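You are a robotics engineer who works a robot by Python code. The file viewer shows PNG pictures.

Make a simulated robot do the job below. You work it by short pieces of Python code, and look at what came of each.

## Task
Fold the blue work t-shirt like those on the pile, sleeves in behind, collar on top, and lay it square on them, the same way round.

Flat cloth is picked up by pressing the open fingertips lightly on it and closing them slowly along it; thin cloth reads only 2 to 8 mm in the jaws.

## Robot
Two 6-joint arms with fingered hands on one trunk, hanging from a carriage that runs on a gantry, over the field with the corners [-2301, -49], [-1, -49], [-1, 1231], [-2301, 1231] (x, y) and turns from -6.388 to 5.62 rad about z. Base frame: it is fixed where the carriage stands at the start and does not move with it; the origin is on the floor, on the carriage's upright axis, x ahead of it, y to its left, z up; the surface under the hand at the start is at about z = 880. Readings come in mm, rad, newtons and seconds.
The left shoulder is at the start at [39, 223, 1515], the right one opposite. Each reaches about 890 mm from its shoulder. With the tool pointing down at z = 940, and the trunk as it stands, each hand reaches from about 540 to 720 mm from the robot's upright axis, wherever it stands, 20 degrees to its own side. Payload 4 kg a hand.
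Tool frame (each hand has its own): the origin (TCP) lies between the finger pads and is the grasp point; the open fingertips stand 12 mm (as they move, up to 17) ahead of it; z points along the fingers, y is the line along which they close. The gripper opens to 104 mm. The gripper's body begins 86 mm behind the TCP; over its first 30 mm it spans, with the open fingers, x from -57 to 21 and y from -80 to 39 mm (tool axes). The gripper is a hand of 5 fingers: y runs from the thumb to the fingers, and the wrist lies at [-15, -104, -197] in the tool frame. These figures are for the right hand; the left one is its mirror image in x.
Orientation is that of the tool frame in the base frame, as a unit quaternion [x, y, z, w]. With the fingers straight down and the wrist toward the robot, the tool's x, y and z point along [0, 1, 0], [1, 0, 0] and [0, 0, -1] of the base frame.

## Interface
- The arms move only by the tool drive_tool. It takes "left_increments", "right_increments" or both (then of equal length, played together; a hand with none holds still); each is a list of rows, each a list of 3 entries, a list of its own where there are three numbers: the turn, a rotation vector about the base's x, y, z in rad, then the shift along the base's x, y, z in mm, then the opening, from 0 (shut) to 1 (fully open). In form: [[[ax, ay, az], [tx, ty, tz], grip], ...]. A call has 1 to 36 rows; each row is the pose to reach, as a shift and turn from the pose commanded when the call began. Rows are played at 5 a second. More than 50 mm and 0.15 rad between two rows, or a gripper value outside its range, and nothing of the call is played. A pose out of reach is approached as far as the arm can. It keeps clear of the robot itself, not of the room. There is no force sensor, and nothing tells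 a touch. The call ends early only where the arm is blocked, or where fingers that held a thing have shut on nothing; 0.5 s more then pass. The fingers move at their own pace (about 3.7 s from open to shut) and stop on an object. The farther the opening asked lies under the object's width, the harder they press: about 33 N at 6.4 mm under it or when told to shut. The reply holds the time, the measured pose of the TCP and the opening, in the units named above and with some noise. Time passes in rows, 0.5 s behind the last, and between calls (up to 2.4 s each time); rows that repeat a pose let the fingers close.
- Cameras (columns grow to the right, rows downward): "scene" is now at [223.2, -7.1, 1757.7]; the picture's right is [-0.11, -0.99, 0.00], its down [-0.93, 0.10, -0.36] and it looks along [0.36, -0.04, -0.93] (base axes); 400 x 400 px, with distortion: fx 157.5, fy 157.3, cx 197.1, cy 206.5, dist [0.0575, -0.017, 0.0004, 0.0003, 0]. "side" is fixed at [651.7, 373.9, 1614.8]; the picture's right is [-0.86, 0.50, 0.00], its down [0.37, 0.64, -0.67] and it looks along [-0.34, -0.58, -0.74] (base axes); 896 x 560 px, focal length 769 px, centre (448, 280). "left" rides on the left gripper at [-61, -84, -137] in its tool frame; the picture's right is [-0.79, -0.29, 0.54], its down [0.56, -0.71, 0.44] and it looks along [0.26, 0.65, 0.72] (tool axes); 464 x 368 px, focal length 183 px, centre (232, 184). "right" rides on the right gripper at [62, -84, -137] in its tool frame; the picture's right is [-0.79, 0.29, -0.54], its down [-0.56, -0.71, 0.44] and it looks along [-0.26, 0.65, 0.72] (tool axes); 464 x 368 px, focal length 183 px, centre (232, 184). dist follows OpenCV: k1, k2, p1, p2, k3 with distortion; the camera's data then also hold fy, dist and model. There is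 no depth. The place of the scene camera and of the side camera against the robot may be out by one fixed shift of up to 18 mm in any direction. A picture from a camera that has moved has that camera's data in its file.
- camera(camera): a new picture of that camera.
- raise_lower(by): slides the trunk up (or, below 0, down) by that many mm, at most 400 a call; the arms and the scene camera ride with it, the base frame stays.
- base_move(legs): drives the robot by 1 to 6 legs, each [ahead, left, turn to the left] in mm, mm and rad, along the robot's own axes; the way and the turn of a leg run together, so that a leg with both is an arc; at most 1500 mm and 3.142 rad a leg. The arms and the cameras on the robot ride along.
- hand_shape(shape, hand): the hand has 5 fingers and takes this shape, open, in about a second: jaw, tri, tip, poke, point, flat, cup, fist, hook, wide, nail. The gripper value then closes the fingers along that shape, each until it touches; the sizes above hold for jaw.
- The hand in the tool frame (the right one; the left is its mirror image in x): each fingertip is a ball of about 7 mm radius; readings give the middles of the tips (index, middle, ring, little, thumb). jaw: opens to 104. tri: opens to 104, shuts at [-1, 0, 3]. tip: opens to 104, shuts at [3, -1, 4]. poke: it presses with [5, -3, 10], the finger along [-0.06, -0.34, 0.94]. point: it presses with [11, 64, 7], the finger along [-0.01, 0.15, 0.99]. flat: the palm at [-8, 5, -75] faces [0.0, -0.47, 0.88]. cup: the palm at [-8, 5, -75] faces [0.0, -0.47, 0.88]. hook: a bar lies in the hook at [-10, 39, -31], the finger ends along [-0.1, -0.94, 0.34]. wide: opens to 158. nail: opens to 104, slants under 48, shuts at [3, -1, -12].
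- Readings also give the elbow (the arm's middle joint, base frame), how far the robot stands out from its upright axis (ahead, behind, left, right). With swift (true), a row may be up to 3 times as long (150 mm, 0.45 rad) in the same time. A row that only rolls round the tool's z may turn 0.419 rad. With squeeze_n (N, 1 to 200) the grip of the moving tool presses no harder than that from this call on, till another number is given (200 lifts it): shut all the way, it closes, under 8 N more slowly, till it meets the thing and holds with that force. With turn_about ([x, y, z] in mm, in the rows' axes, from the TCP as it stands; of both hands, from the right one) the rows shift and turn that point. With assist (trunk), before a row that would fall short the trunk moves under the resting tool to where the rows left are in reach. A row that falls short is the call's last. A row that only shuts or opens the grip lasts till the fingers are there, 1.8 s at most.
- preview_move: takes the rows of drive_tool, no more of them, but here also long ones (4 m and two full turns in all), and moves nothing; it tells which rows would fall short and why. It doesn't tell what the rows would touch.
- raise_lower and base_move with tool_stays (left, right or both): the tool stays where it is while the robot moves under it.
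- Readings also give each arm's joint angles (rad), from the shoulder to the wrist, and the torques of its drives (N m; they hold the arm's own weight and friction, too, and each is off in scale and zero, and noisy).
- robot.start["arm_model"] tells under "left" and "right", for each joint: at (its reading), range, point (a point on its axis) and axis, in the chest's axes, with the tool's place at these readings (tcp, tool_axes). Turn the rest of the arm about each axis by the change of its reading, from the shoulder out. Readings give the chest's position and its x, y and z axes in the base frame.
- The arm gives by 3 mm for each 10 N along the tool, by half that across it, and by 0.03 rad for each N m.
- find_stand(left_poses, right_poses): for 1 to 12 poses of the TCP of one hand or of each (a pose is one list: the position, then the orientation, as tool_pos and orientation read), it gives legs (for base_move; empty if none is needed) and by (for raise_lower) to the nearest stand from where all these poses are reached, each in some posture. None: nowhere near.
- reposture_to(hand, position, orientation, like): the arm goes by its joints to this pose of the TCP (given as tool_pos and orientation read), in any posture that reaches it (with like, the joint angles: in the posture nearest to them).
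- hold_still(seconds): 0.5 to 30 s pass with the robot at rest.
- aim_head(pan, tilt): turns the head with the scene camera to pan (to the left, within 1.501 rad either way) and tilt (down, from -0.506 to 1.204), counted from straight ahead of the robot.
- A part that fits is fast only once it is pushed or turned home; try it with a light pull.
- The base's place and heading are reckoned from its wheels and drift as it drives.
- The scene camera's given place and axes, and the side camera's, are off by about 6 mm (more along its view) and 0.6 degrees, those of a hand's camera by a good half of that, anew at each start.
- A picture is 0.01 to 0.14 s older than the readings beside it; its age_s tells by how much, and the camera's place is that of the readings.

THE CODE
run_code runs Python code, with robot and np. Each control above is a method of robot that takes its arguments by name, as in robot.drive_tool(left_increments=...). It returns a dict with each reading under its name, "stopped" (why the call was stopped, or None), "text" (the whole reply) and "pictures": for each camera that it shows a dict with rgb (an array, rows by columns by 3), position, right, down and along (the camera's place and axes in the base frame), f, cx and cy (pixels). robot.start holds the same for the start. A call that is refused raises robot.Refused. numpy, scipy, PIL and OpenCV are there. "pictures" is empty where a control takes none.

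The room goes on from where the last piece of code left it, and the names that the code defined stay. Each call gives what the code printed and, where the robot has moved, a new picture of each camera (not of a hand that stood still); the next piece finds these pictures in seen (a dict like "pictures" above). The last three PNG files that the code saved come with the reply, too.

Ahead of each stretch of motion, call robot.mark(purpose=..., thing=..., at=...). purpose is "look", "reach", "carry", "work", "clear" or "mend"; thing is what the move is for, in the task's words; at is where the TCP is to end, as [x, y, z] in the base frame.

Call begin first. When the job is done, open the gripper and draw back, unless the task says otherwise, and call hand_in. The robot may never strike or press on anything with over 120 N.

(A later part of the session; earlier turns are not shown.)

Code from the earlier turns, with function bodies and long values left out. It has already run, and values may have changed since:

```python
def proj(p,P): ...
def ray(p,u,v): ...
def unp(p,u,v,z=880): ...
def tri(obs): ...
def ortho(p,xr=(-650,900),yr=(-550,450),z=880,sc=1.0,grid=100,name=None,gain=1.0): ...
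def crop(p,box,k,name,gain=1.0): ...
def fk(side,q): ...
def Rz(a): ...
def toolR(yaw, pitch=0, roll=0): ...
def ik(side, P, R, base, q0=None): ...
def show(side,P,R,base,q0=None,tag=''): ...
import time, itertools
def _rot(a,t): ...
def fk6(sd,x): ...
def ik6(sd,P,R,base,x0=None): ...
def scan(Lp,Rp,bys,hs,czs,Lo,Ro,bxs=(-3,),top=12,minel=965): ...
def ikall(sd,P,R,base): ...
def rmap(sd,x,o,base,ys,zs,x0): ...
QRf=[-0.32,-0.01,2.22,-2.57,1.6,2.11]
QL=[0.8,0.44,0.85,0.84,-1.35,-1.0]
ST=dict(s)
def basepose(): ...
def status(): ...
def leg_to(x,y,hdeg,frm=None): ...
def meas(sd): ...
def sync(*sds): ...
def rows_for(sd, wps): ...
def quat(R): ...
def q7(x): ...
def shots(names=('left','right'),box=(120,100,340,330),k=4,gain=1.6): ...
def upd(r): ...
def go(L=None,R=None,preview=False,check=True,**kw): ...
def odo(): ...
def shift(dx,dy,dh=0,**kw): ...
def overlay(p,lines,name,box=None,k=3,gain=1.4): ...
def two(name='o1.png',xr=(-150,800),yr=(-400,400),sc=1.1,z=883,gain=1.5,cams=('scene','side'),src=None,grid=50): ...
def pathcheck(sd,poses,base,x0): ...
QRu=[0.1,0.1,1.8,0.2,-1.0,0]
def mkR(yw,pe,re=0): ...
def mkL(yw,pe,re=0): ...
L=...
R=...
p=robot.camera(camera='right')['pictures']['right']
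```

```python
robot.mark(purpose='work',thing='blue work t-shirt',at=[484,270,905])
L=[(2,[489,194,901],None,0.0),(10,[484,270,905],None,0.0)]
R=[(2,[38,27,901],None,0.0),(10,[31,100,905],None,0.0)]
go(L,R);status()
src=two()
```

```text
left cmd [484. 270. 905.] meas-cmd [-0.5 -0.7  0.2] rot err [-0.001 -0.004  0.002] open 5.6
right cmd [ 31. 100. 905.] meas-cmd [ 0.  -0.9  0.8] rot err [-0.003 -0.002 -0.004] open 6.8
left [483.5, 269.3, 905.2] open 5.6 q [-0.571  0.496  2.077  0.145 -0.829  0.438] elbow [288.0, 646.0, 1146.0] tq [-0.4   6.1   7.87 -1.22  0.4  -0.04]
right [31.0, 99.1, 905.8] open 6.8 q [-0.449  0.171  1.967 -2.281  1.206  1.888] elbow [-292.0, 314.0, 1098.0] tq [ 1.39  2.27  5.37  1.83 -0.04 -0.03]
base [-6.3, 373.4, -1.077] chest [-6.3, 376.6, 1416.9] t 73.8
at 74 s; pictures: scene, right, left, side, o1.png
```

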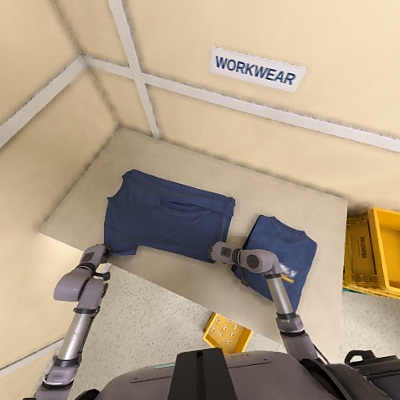

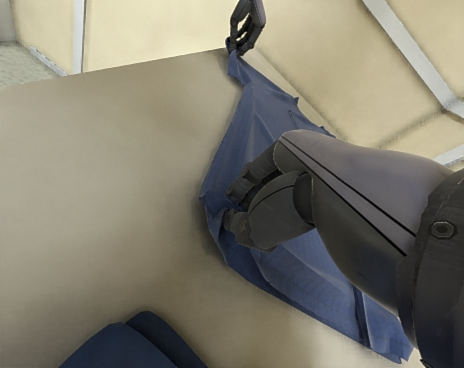

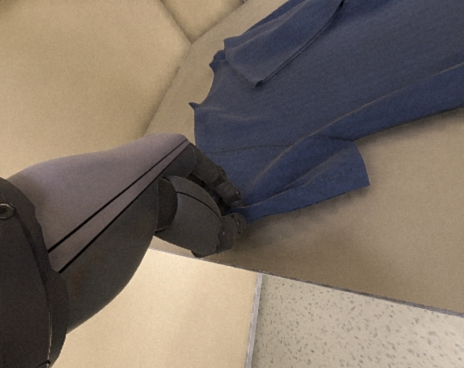

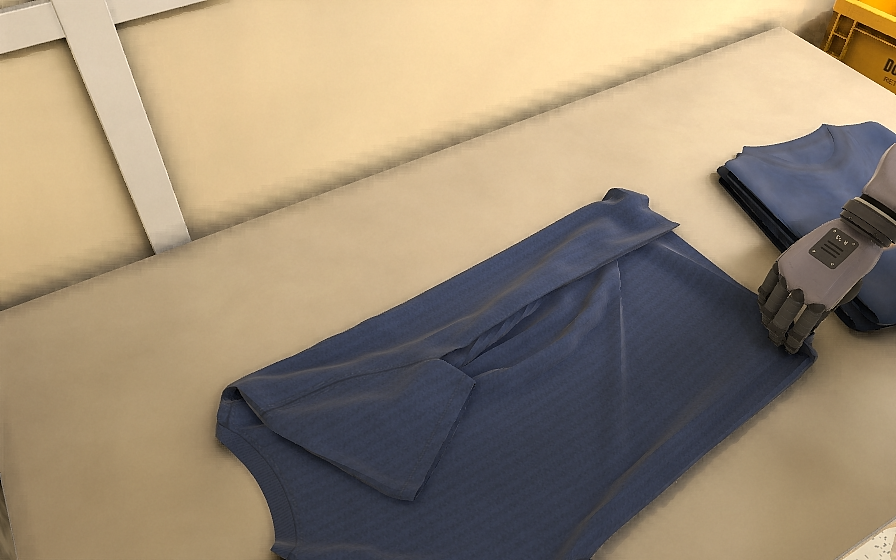

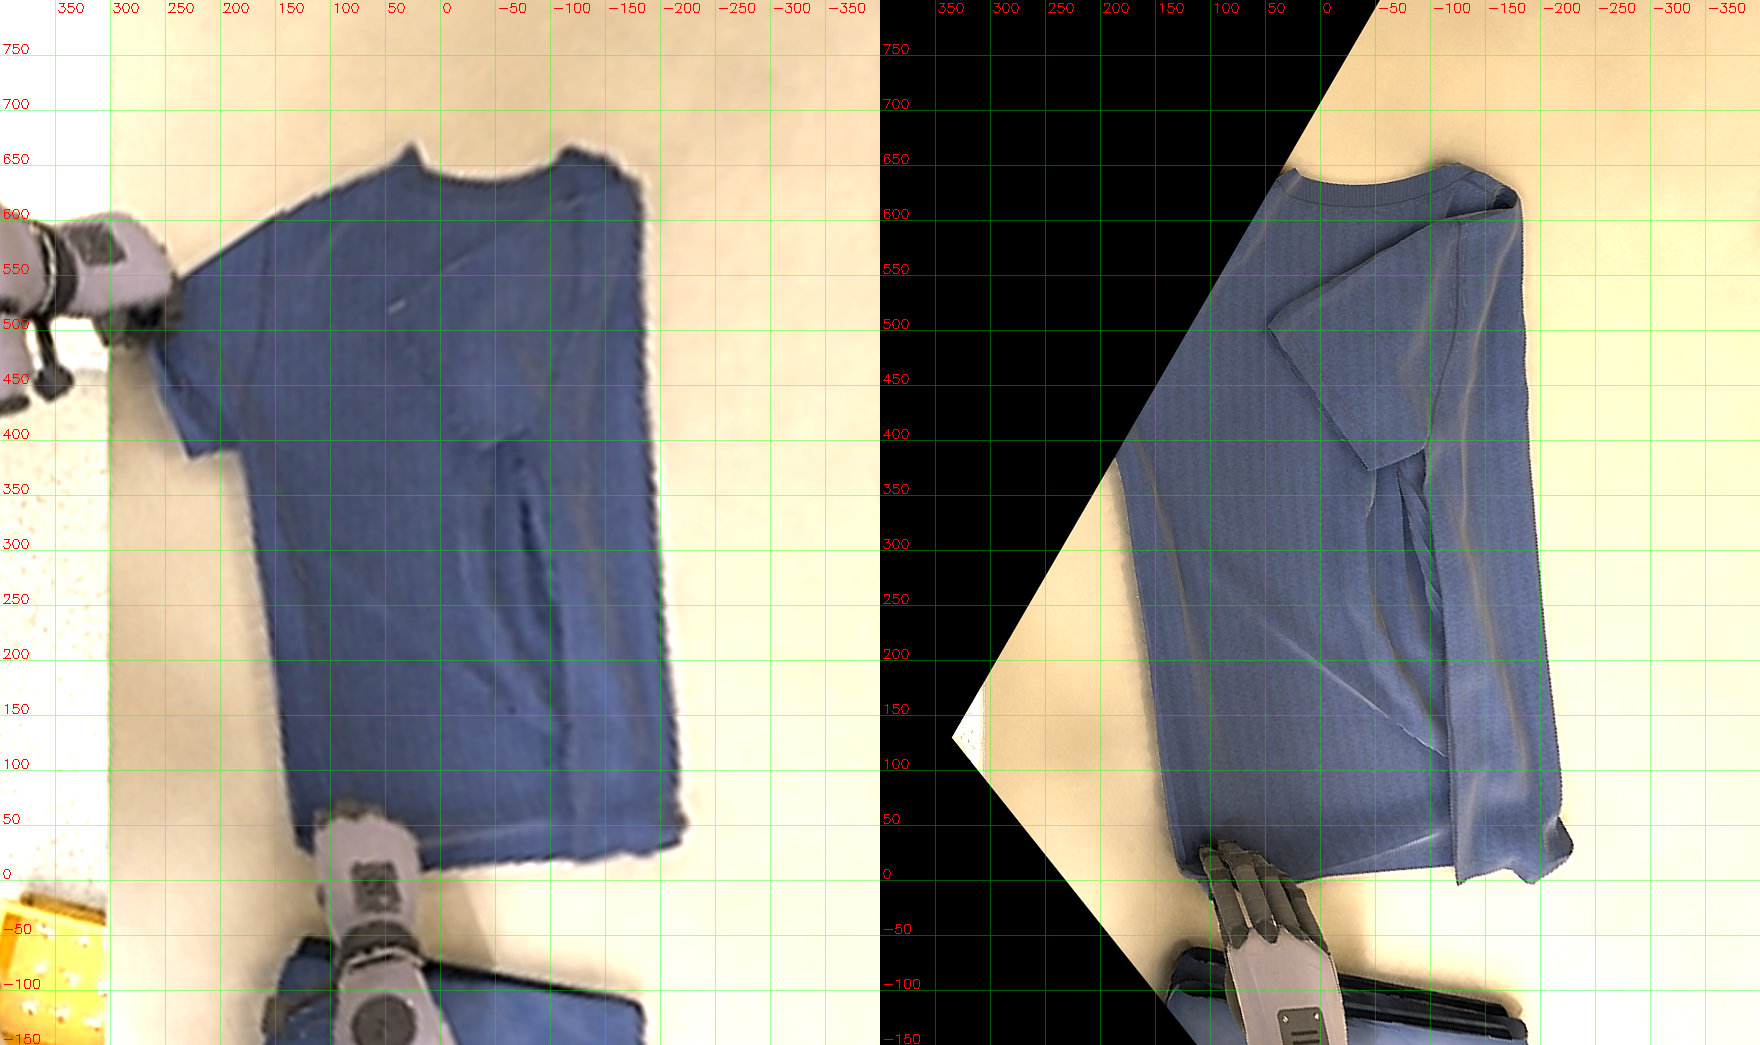

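```python
robot.mark(purpose='work',thing='blue work t-shirt',at=[508,-75,925])
L=[(4,[486,240,965],toolR(-62,0),0.0),(8,[491,165,1015],toolR(-72,-2),0.0),(12,[497,78,1028],toolR(-85,-5),0.0),(16,[503,-10,995],toolR(-98,-10),0.0),(21,[508,-72,928],toolR(-108,-15),0.0)]
R=[(4,[31,92,924],toolR(5,6,3),0.0),(8,[32,72,938],toolR(5,6,7),0.0),(12,[33,48,942],toolR(5,6,12),0.0),(16,[34,22,934],toolR(5,6,17),0.0),(21,[35,2,918],toolR(5,6,22),0.0)]
go(L,R);status()
src=two()
```

```text
left cmd [508. -72. 928.] meas-cmd [0.2 0.5 0.4] rot err [-0.    -0.003 -0.   ] open 5.4
right cmd [ 35.   2. 918.] meas-cmd [-0.  -0.1  0.7] rot err [-0.002 -0.003  0.002] open 5.8
left [508.2, -71.5, 928.4] open 5.4 q [ 0.792  0.007  0.768  0.288 -1.299 -0.853] elbow [337.0, 214.0, 1197.0] tq [19.94 -1.45  8.74 -0.66  0.31  0.  ]
right [35.0, 1.9, 918.7] open 5.8 q [-0.009  0.281  1.518 -2.032  1.522  2.065] elbow [-255.0, 167.0, 1085.9] tq [10.64  4.7   5.81  1.77  0.07 -0.09]
base [-6.3, 373.4, -1.077] chest [-6.2, 377.1, 1416.9] t 78.7
at 79 s; pictures: scene, right, left, side, o1.png
```

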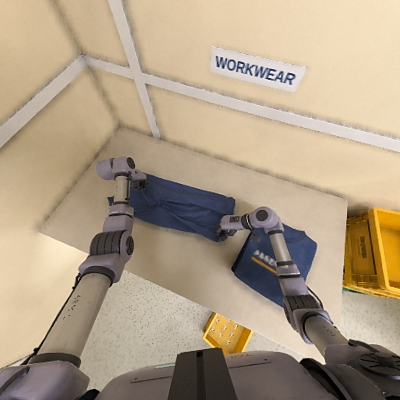

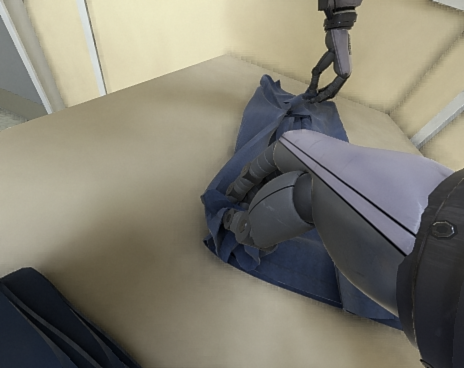

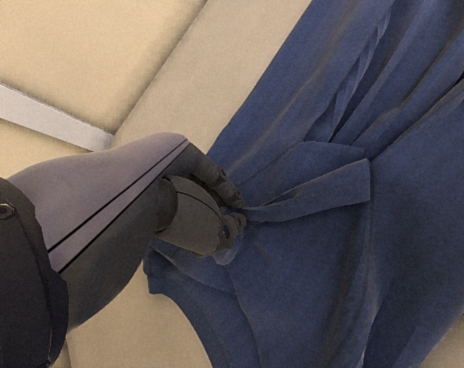

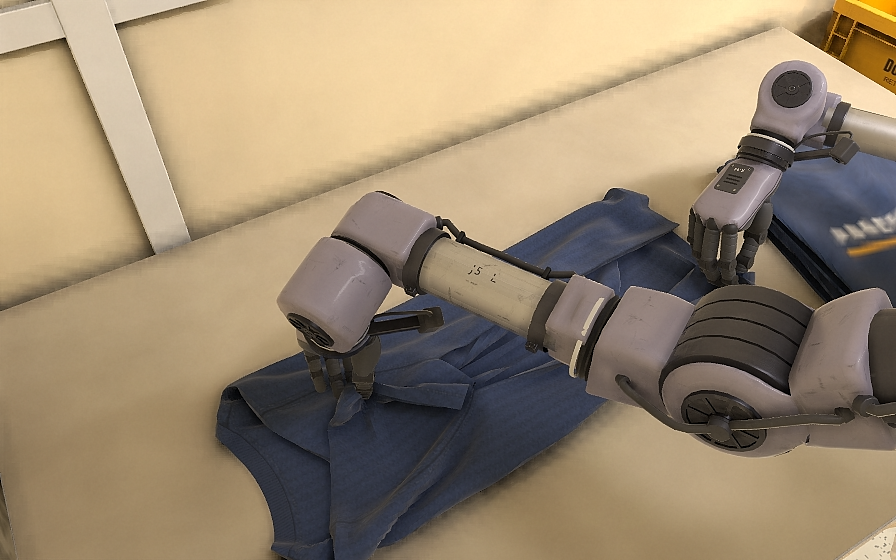

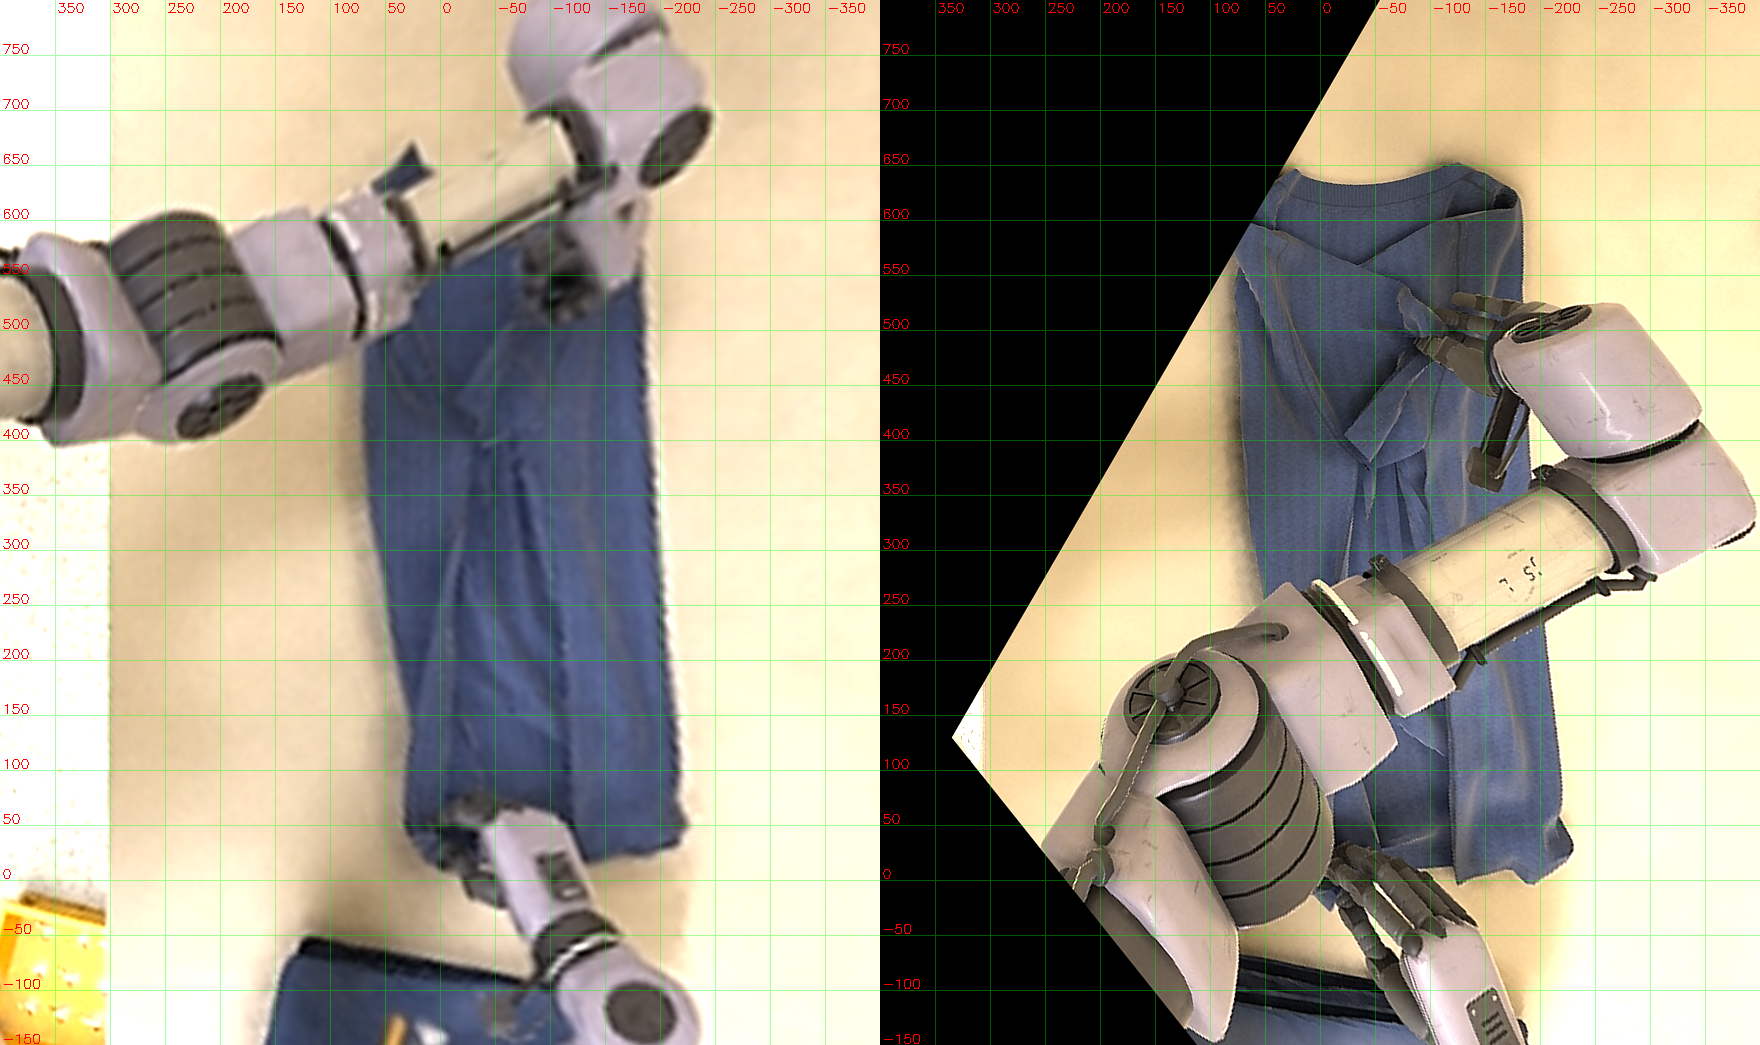

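```python
crop(seen['right'],(170,60,420,340),4,'c1.png',1.7)
crop(seen['left'],(130,80,464,368),4,'c2.png',1.9)
crop(seen['side'],(200,320,600,560),4,'c3.png',2.0)
```

```text
at 79 s; pictures: c1.png, c2.png, c3.png
```

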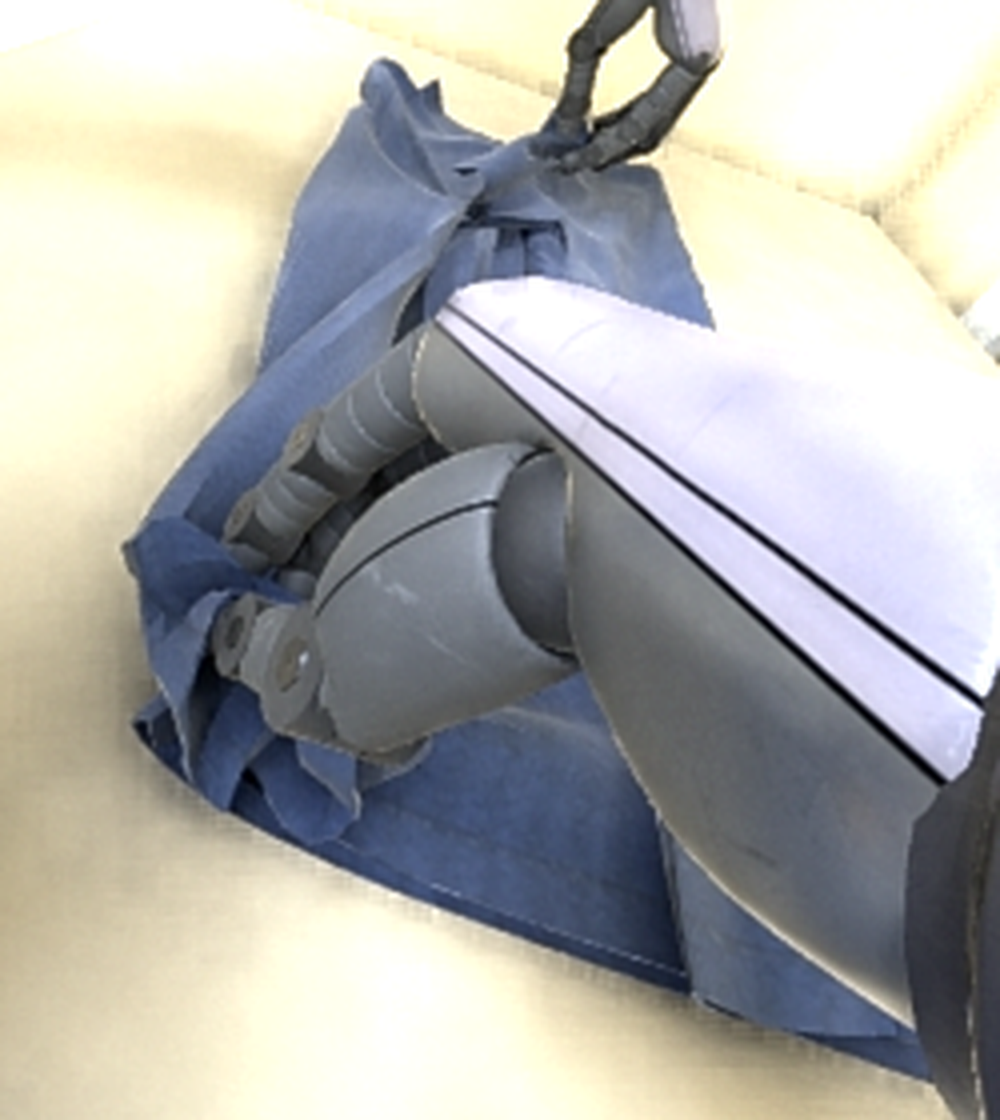

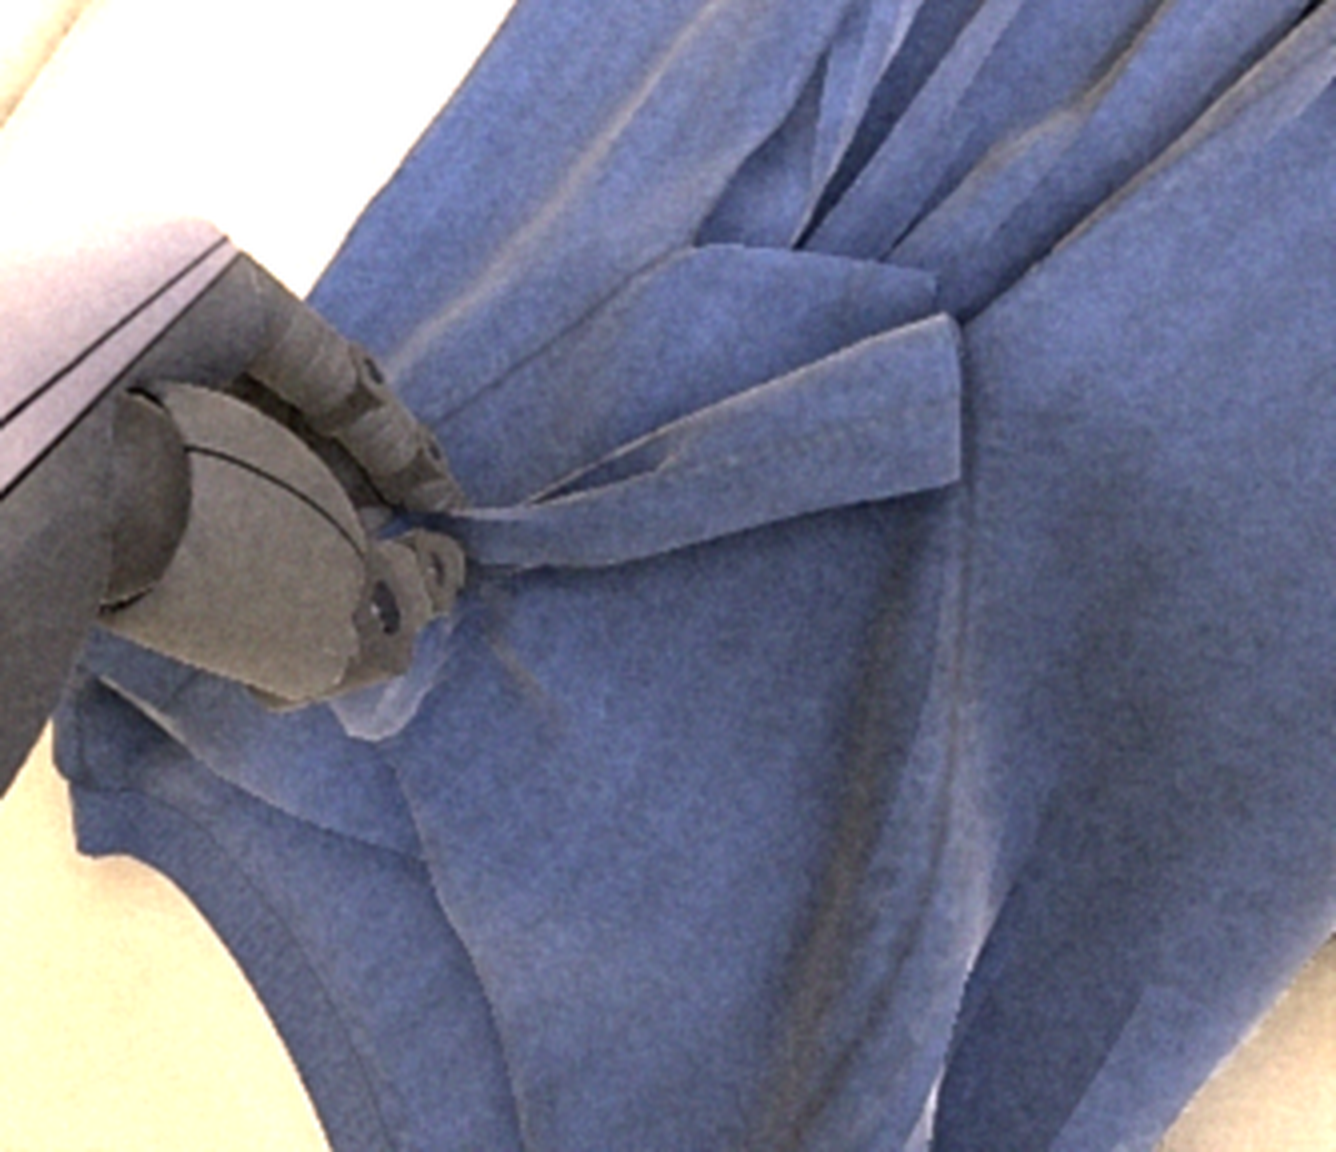

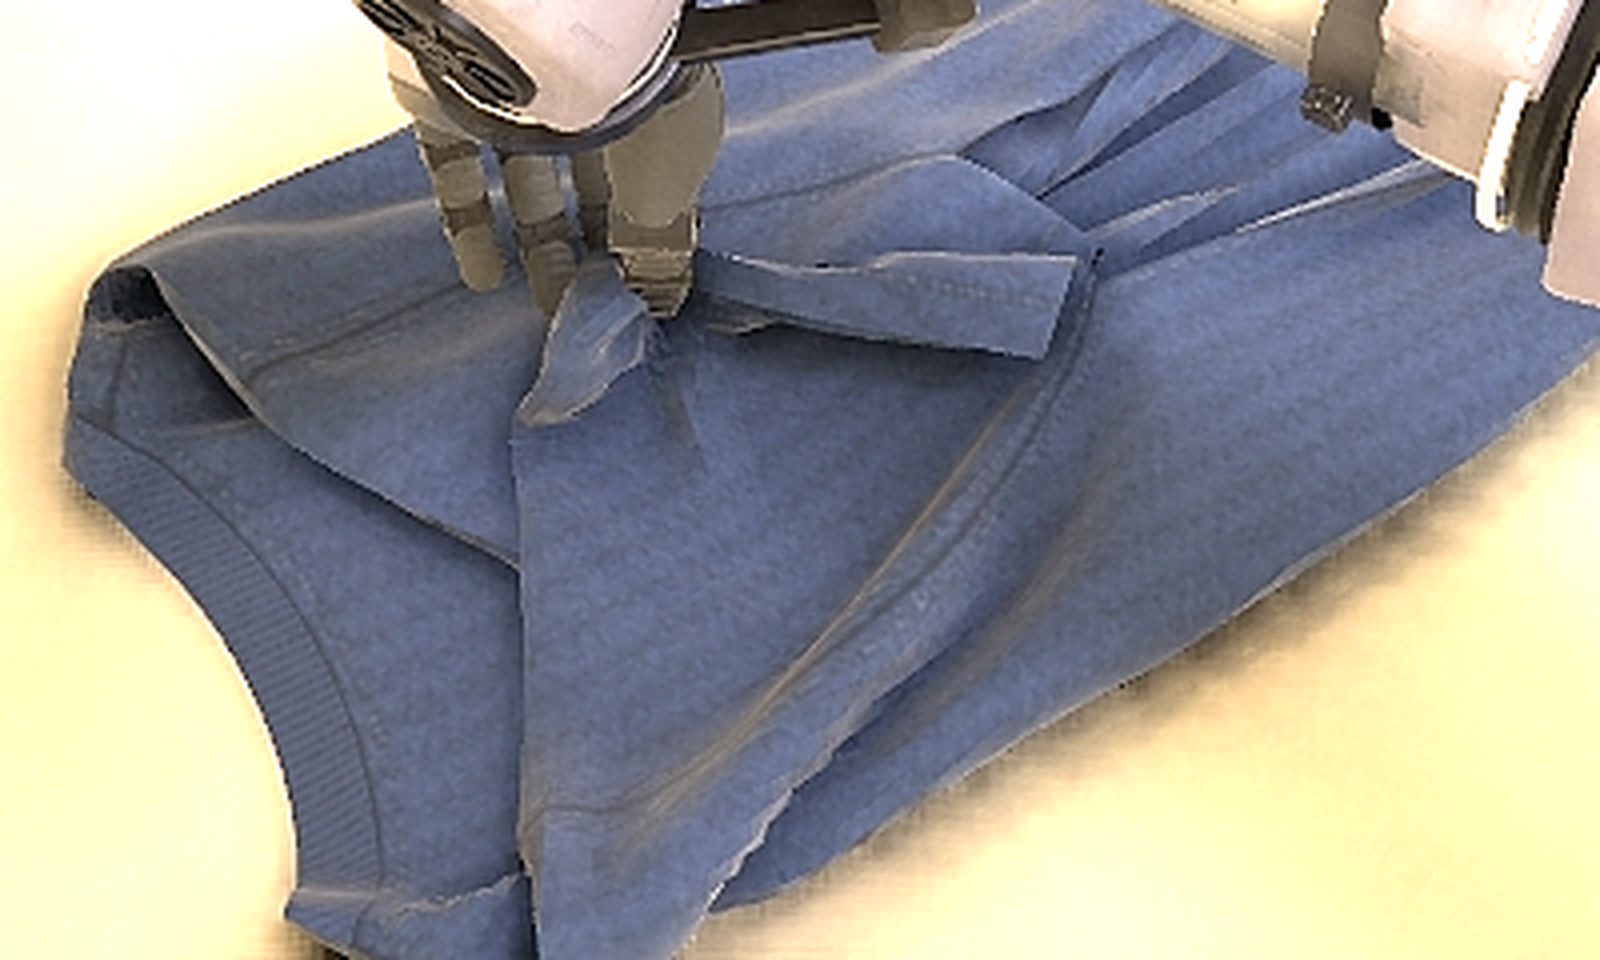

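```python
robot.mark(purpose='clear',thing='blue work t-shirt',at=[480,-90,1010])
L=[(2,[508,-72,917],toolR(-108,-13),0.0),(9,[502,-92,915],toolR(-108,-8),0.42),(13,[490,-128,916],toolR(-108,0),0.45),(16,[485,-130,960],toolR(-105,3),0.5),(19,[480,-90,1010],toolR(-95,2),0.55)]
R=[(2,[34,0,919],toolR(5,6,28),0.0),(9,[14,-4,922],toolR(5,6,30),0.42),(13,[2,-10,932],None,0.5),(16,[0,-10,970],toolR(5,6,20),0.55),(19,[0,0,1010],toolR(5,4,5),0.55)]
go(L,R);status()
src=two()
crop(seen['right'],(60,40,380,340),4,'c1.png',1.6)
```

```text
left cmd [ 480.  -90. 1010.] meas-cmd [-0.2  0.3  0.2] rot err [-0.001  0.003  0.001] open 56.2
right cmd [   0.    0. 1010.] meas-cmd [0.2 0.3 0.8] rot err [ 0.002 -0.003 -0.004] open 56.9
left [479.8, -89.7, 1010.2] open 56.2 q [ 0.562  0.     1.375  0.363 -1.356 -0.546] elbow [308.0, 263.0, 1142.0] tq [17.78 -1.67  8.82 -0.27  0.6  -0.13]
right [0.2, 0.3, 1010.8] open 56.9 q [-0.124  0.503  1.988 -2.004  1.436  2.251] elbow [-333.0, 164.0, 1114.0] tq [ 9.01  7.07  4.56  1.9  -0.26 -0.14]
base [-6.3, 373.3, -1.077] chest [-6.2, 376.9, 1416.9] t 83.5
at 84 s; pictures: scene, right, left, side, o1.png, c1.png
```

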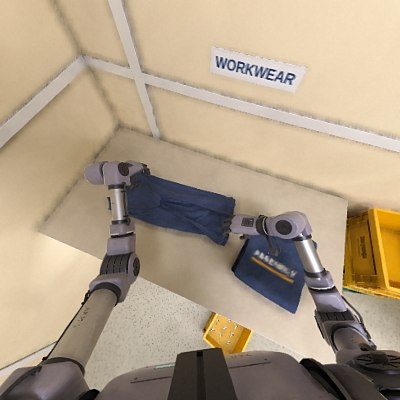

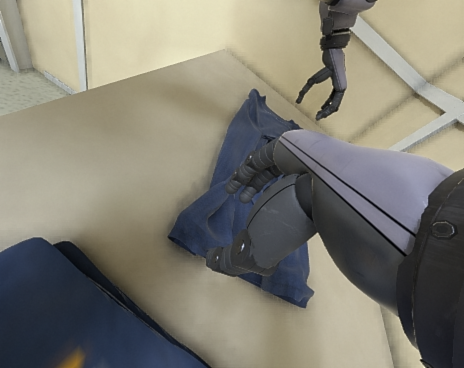

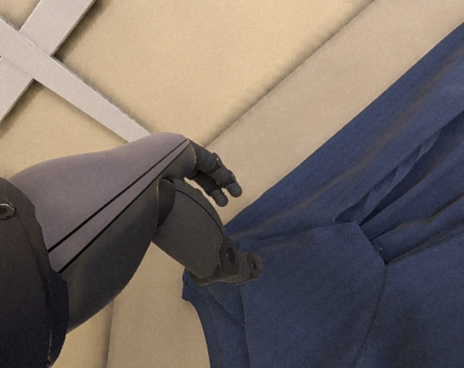

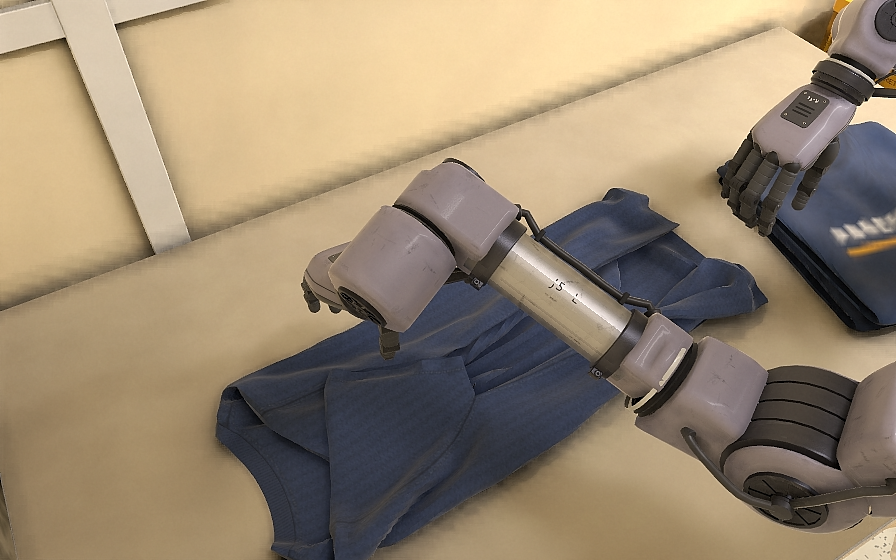

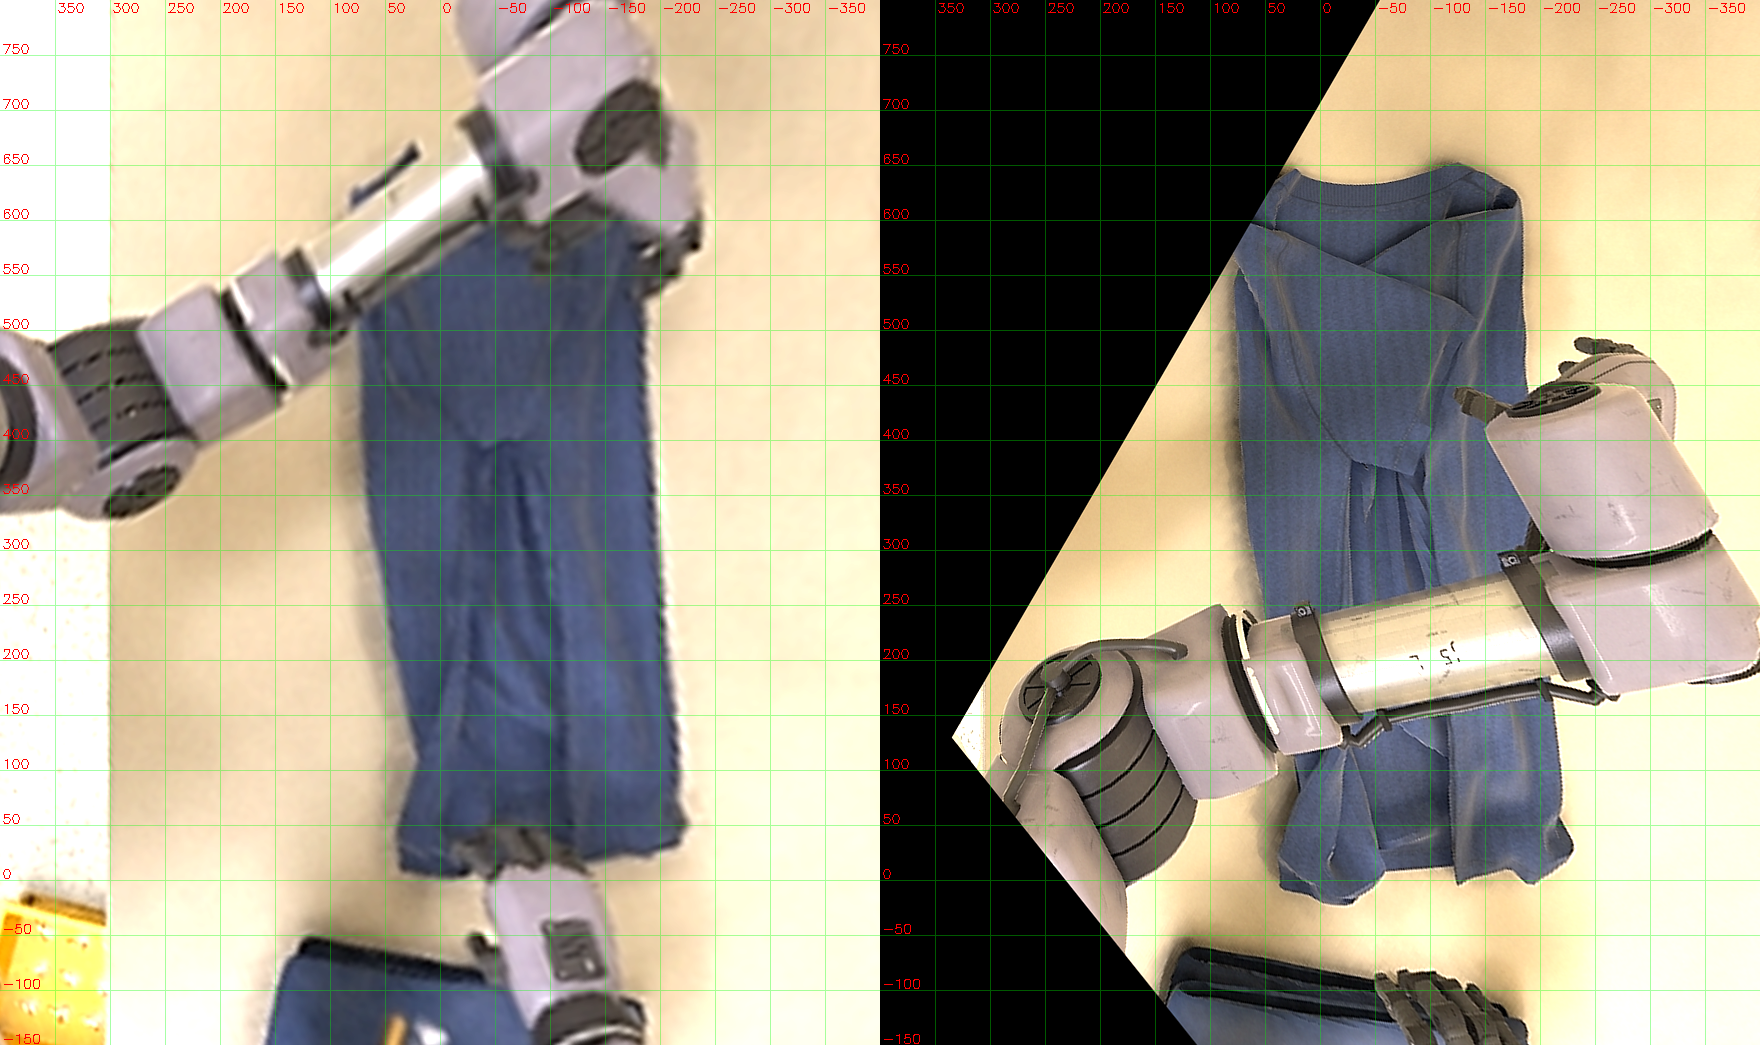

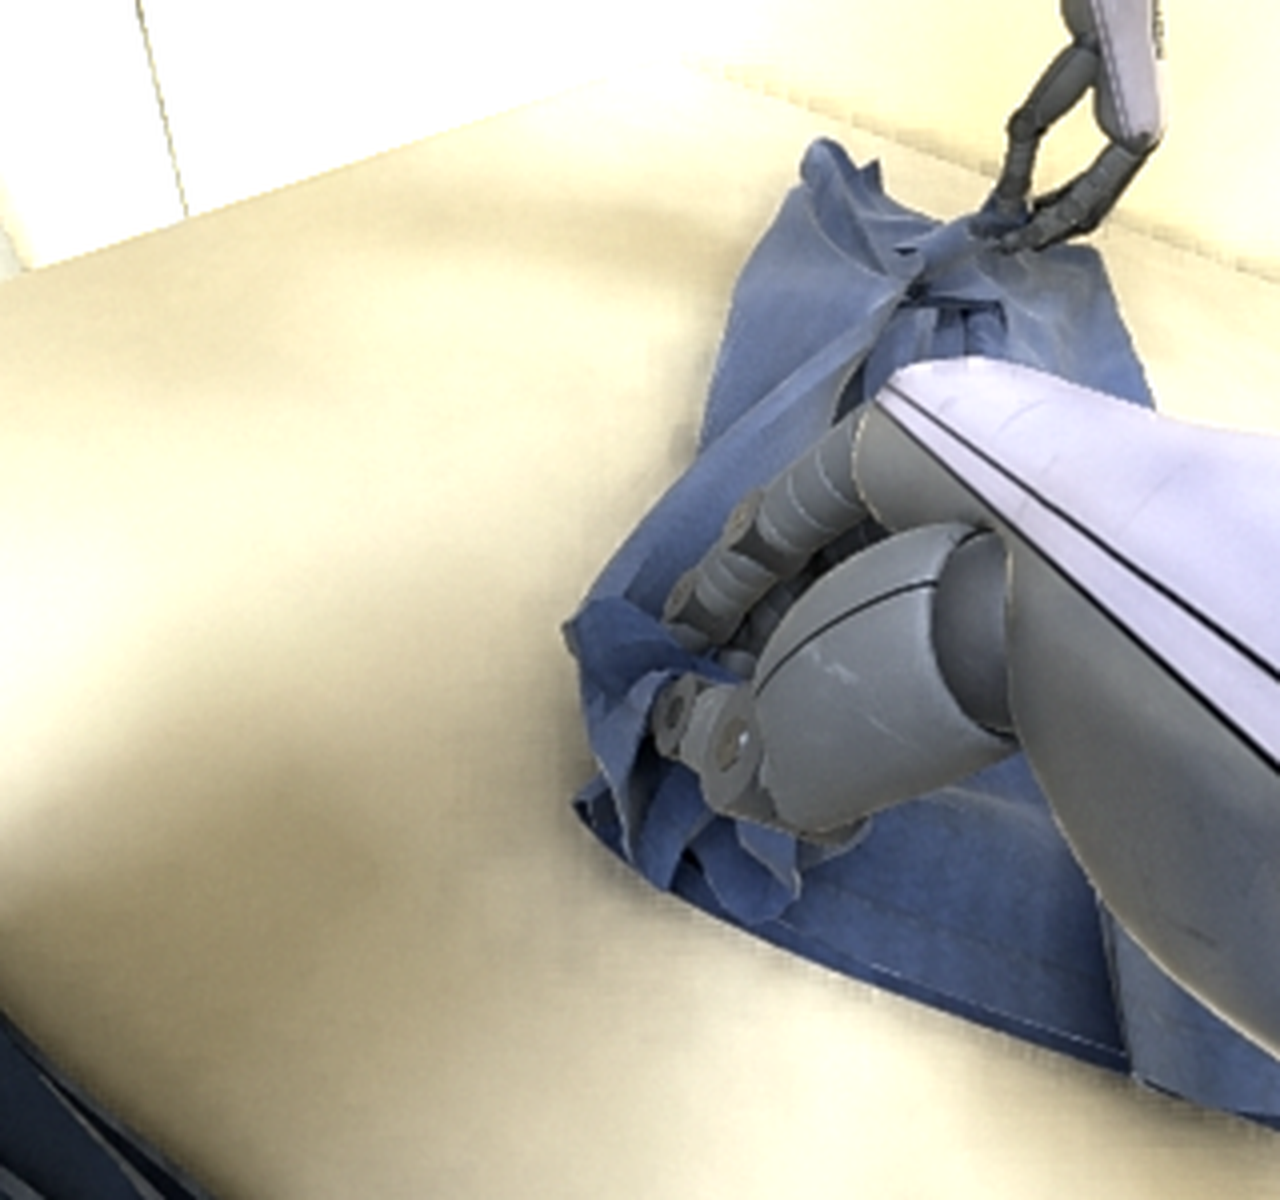

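```python
P6=dict(seen)
crop(P6['right'],(140,130,340,330),6,'c1.png',1.7)
crop(P6['side'],(590,170,800,360),6,'c2.png',2.0)
ortho(P6['right'],xr=(-50,300),yr=(-250,120),sc=3,grid=25,gain=1.5,z=892,name='o2.png');
```

```text
at 84 s; pictures: c1.png, c2.png, o2.png
```

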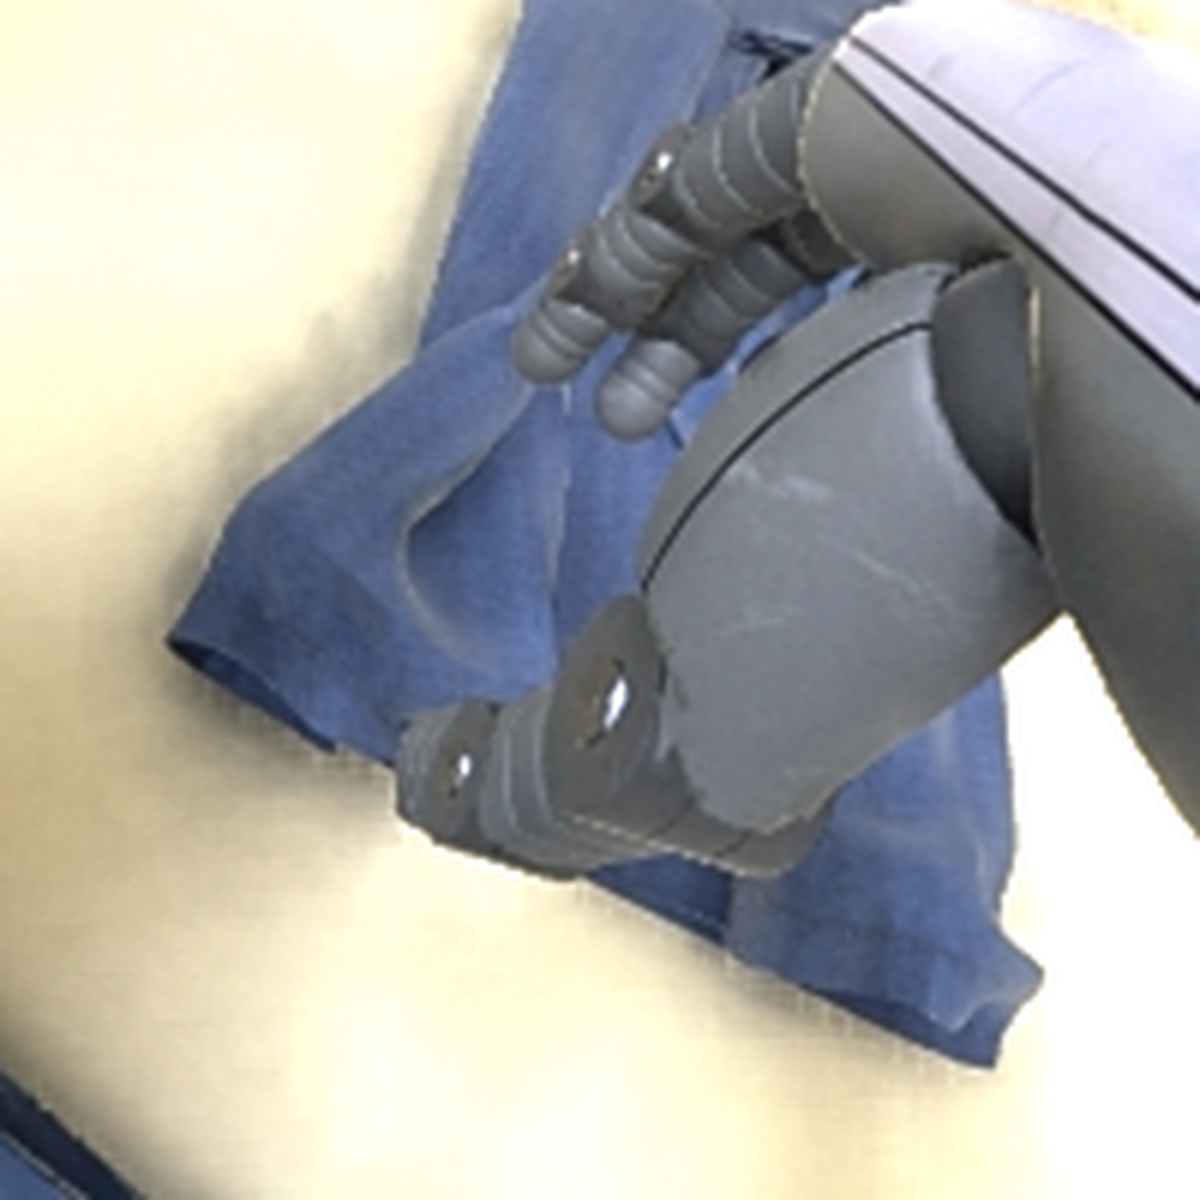

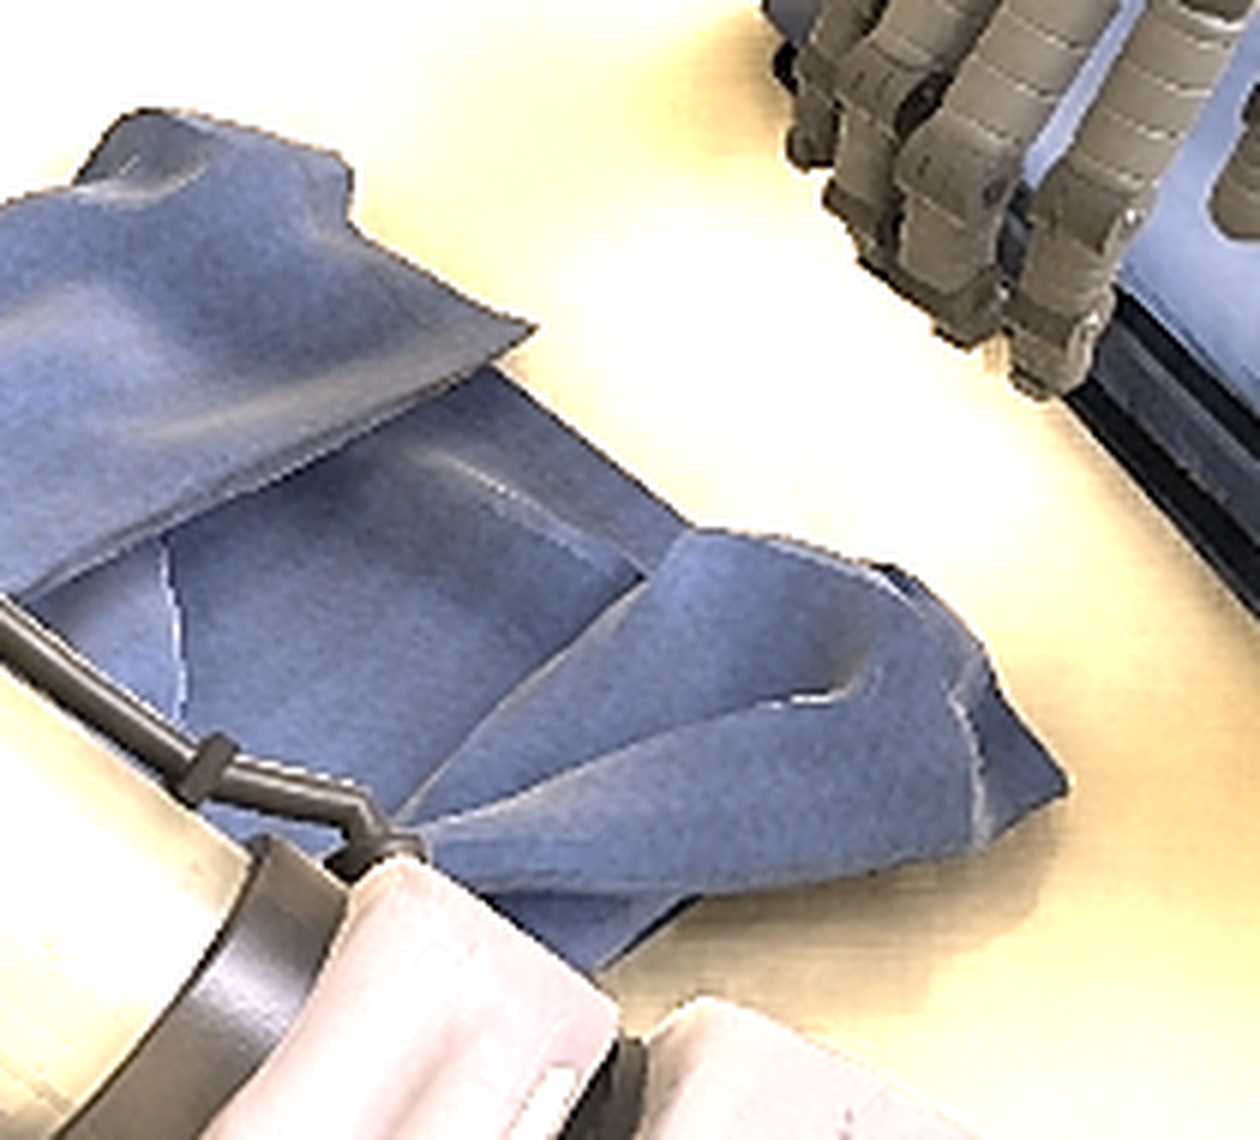

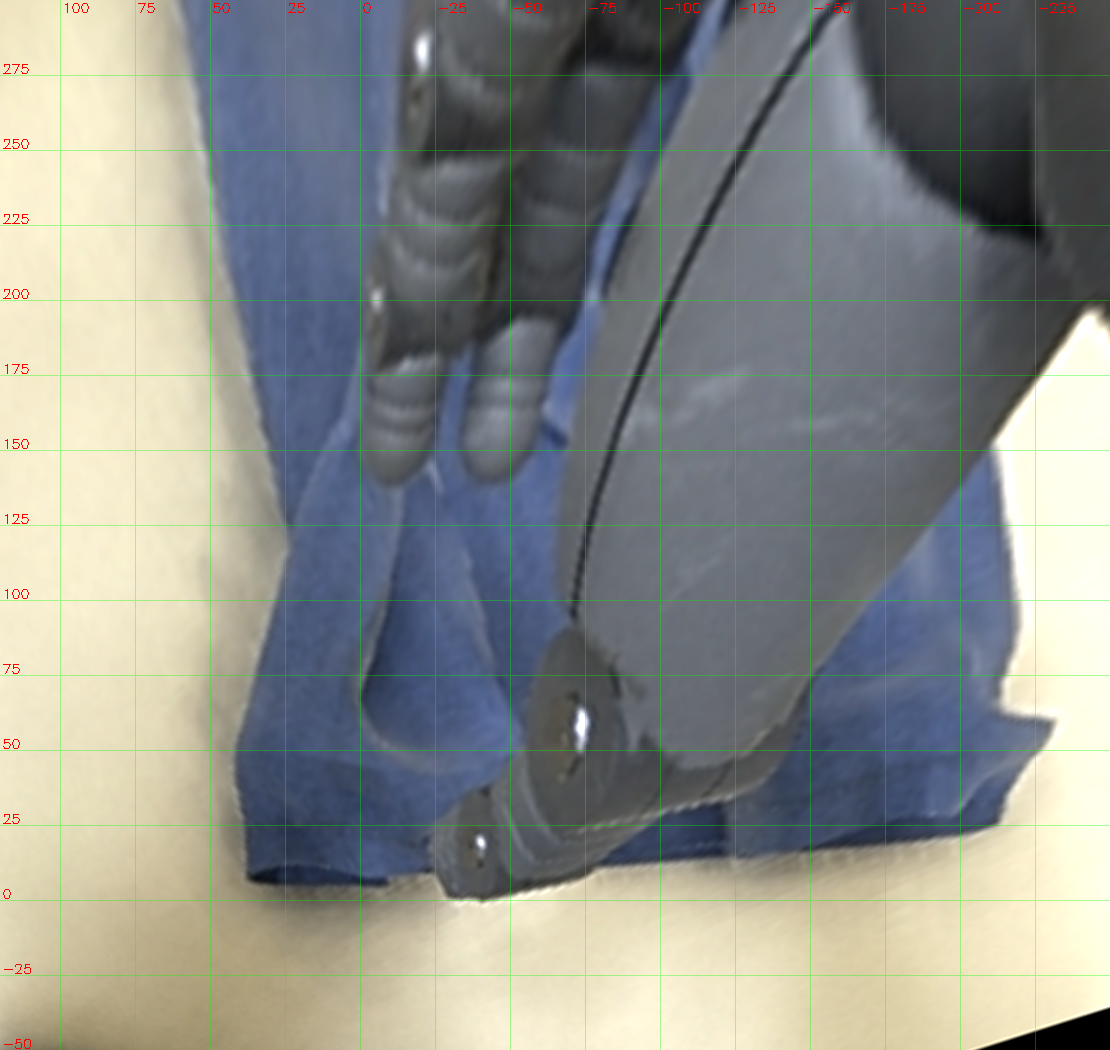

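```python
QLf=[-0.2,0.1,2.0,2.5,1.4,-2.1]
SEEDS={'left':[QL,[0.2,0.2,1.6,0,-1,0],QLf,[0.6,0,1,2.0,1.4,-2.0]],'right':[[0.8,0.44,0.85,-0.84,-1.35,1.0],QRu,QRf,[0.2,0.3,1.5,-2.0,1.4,2.0]]}
def bestpath(sd,poses,base):
    best=(-9,)
    for x0 in SEEDS[sd]:
        a=pathcheck(sd,poses,base,x0)
        if a[0]>best[0]: best=a
    return best
def scan2(Lf,Rf,Lo,Ro,bases,top=10,minel=985,miny=-360):
    out=[]
    for base in bases:
        ra={};la={}
        for o in Ro:
            a=bestpath('right',Rf(o),base)
            if a[0]>0.02 and a[1]>minel and a[3]>miny: ra[o]=(round(float(a[0]),2),'f' if a[2][0][4]>0 else 'u')
        if not ra: continue
        for o in Lo:
            a=bestpath('left',Lf(o),base)
            if a[0]>0.02 and a[1]>minel and a[3]>miny: la[o]=(round(float(a[0]),2),'f' if a[2][0][4]>0 else 'u')
        if la: out.append((min(max(v[0] for v in ra.values()),max(v[0] for v in la.values())),base,'R',ra,'L',la))
    out.sort(key=lambda a:-a[0])
    for o in out[:top]: print(o)
    return out
t0=time.time()
print('pick packet')
o=scan2(lambda y:[([58,-188,892],(y,0,0)),([58,-188,1000],(y,0,0))],lambda y:[([45,12,892],(y,0,0)),([45,12,1000],(y,0,0))],(-120,-135,-155,-175),(-45,-25,5),itertools.product((-3,),(280,340,400),(-75,-85,-95),(1380,1430,1480)))
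print(time.time()-t0)
```

```text
pick packet
1.3894984722137451
at 84 s; pictures: none, as the robot has not moved
```

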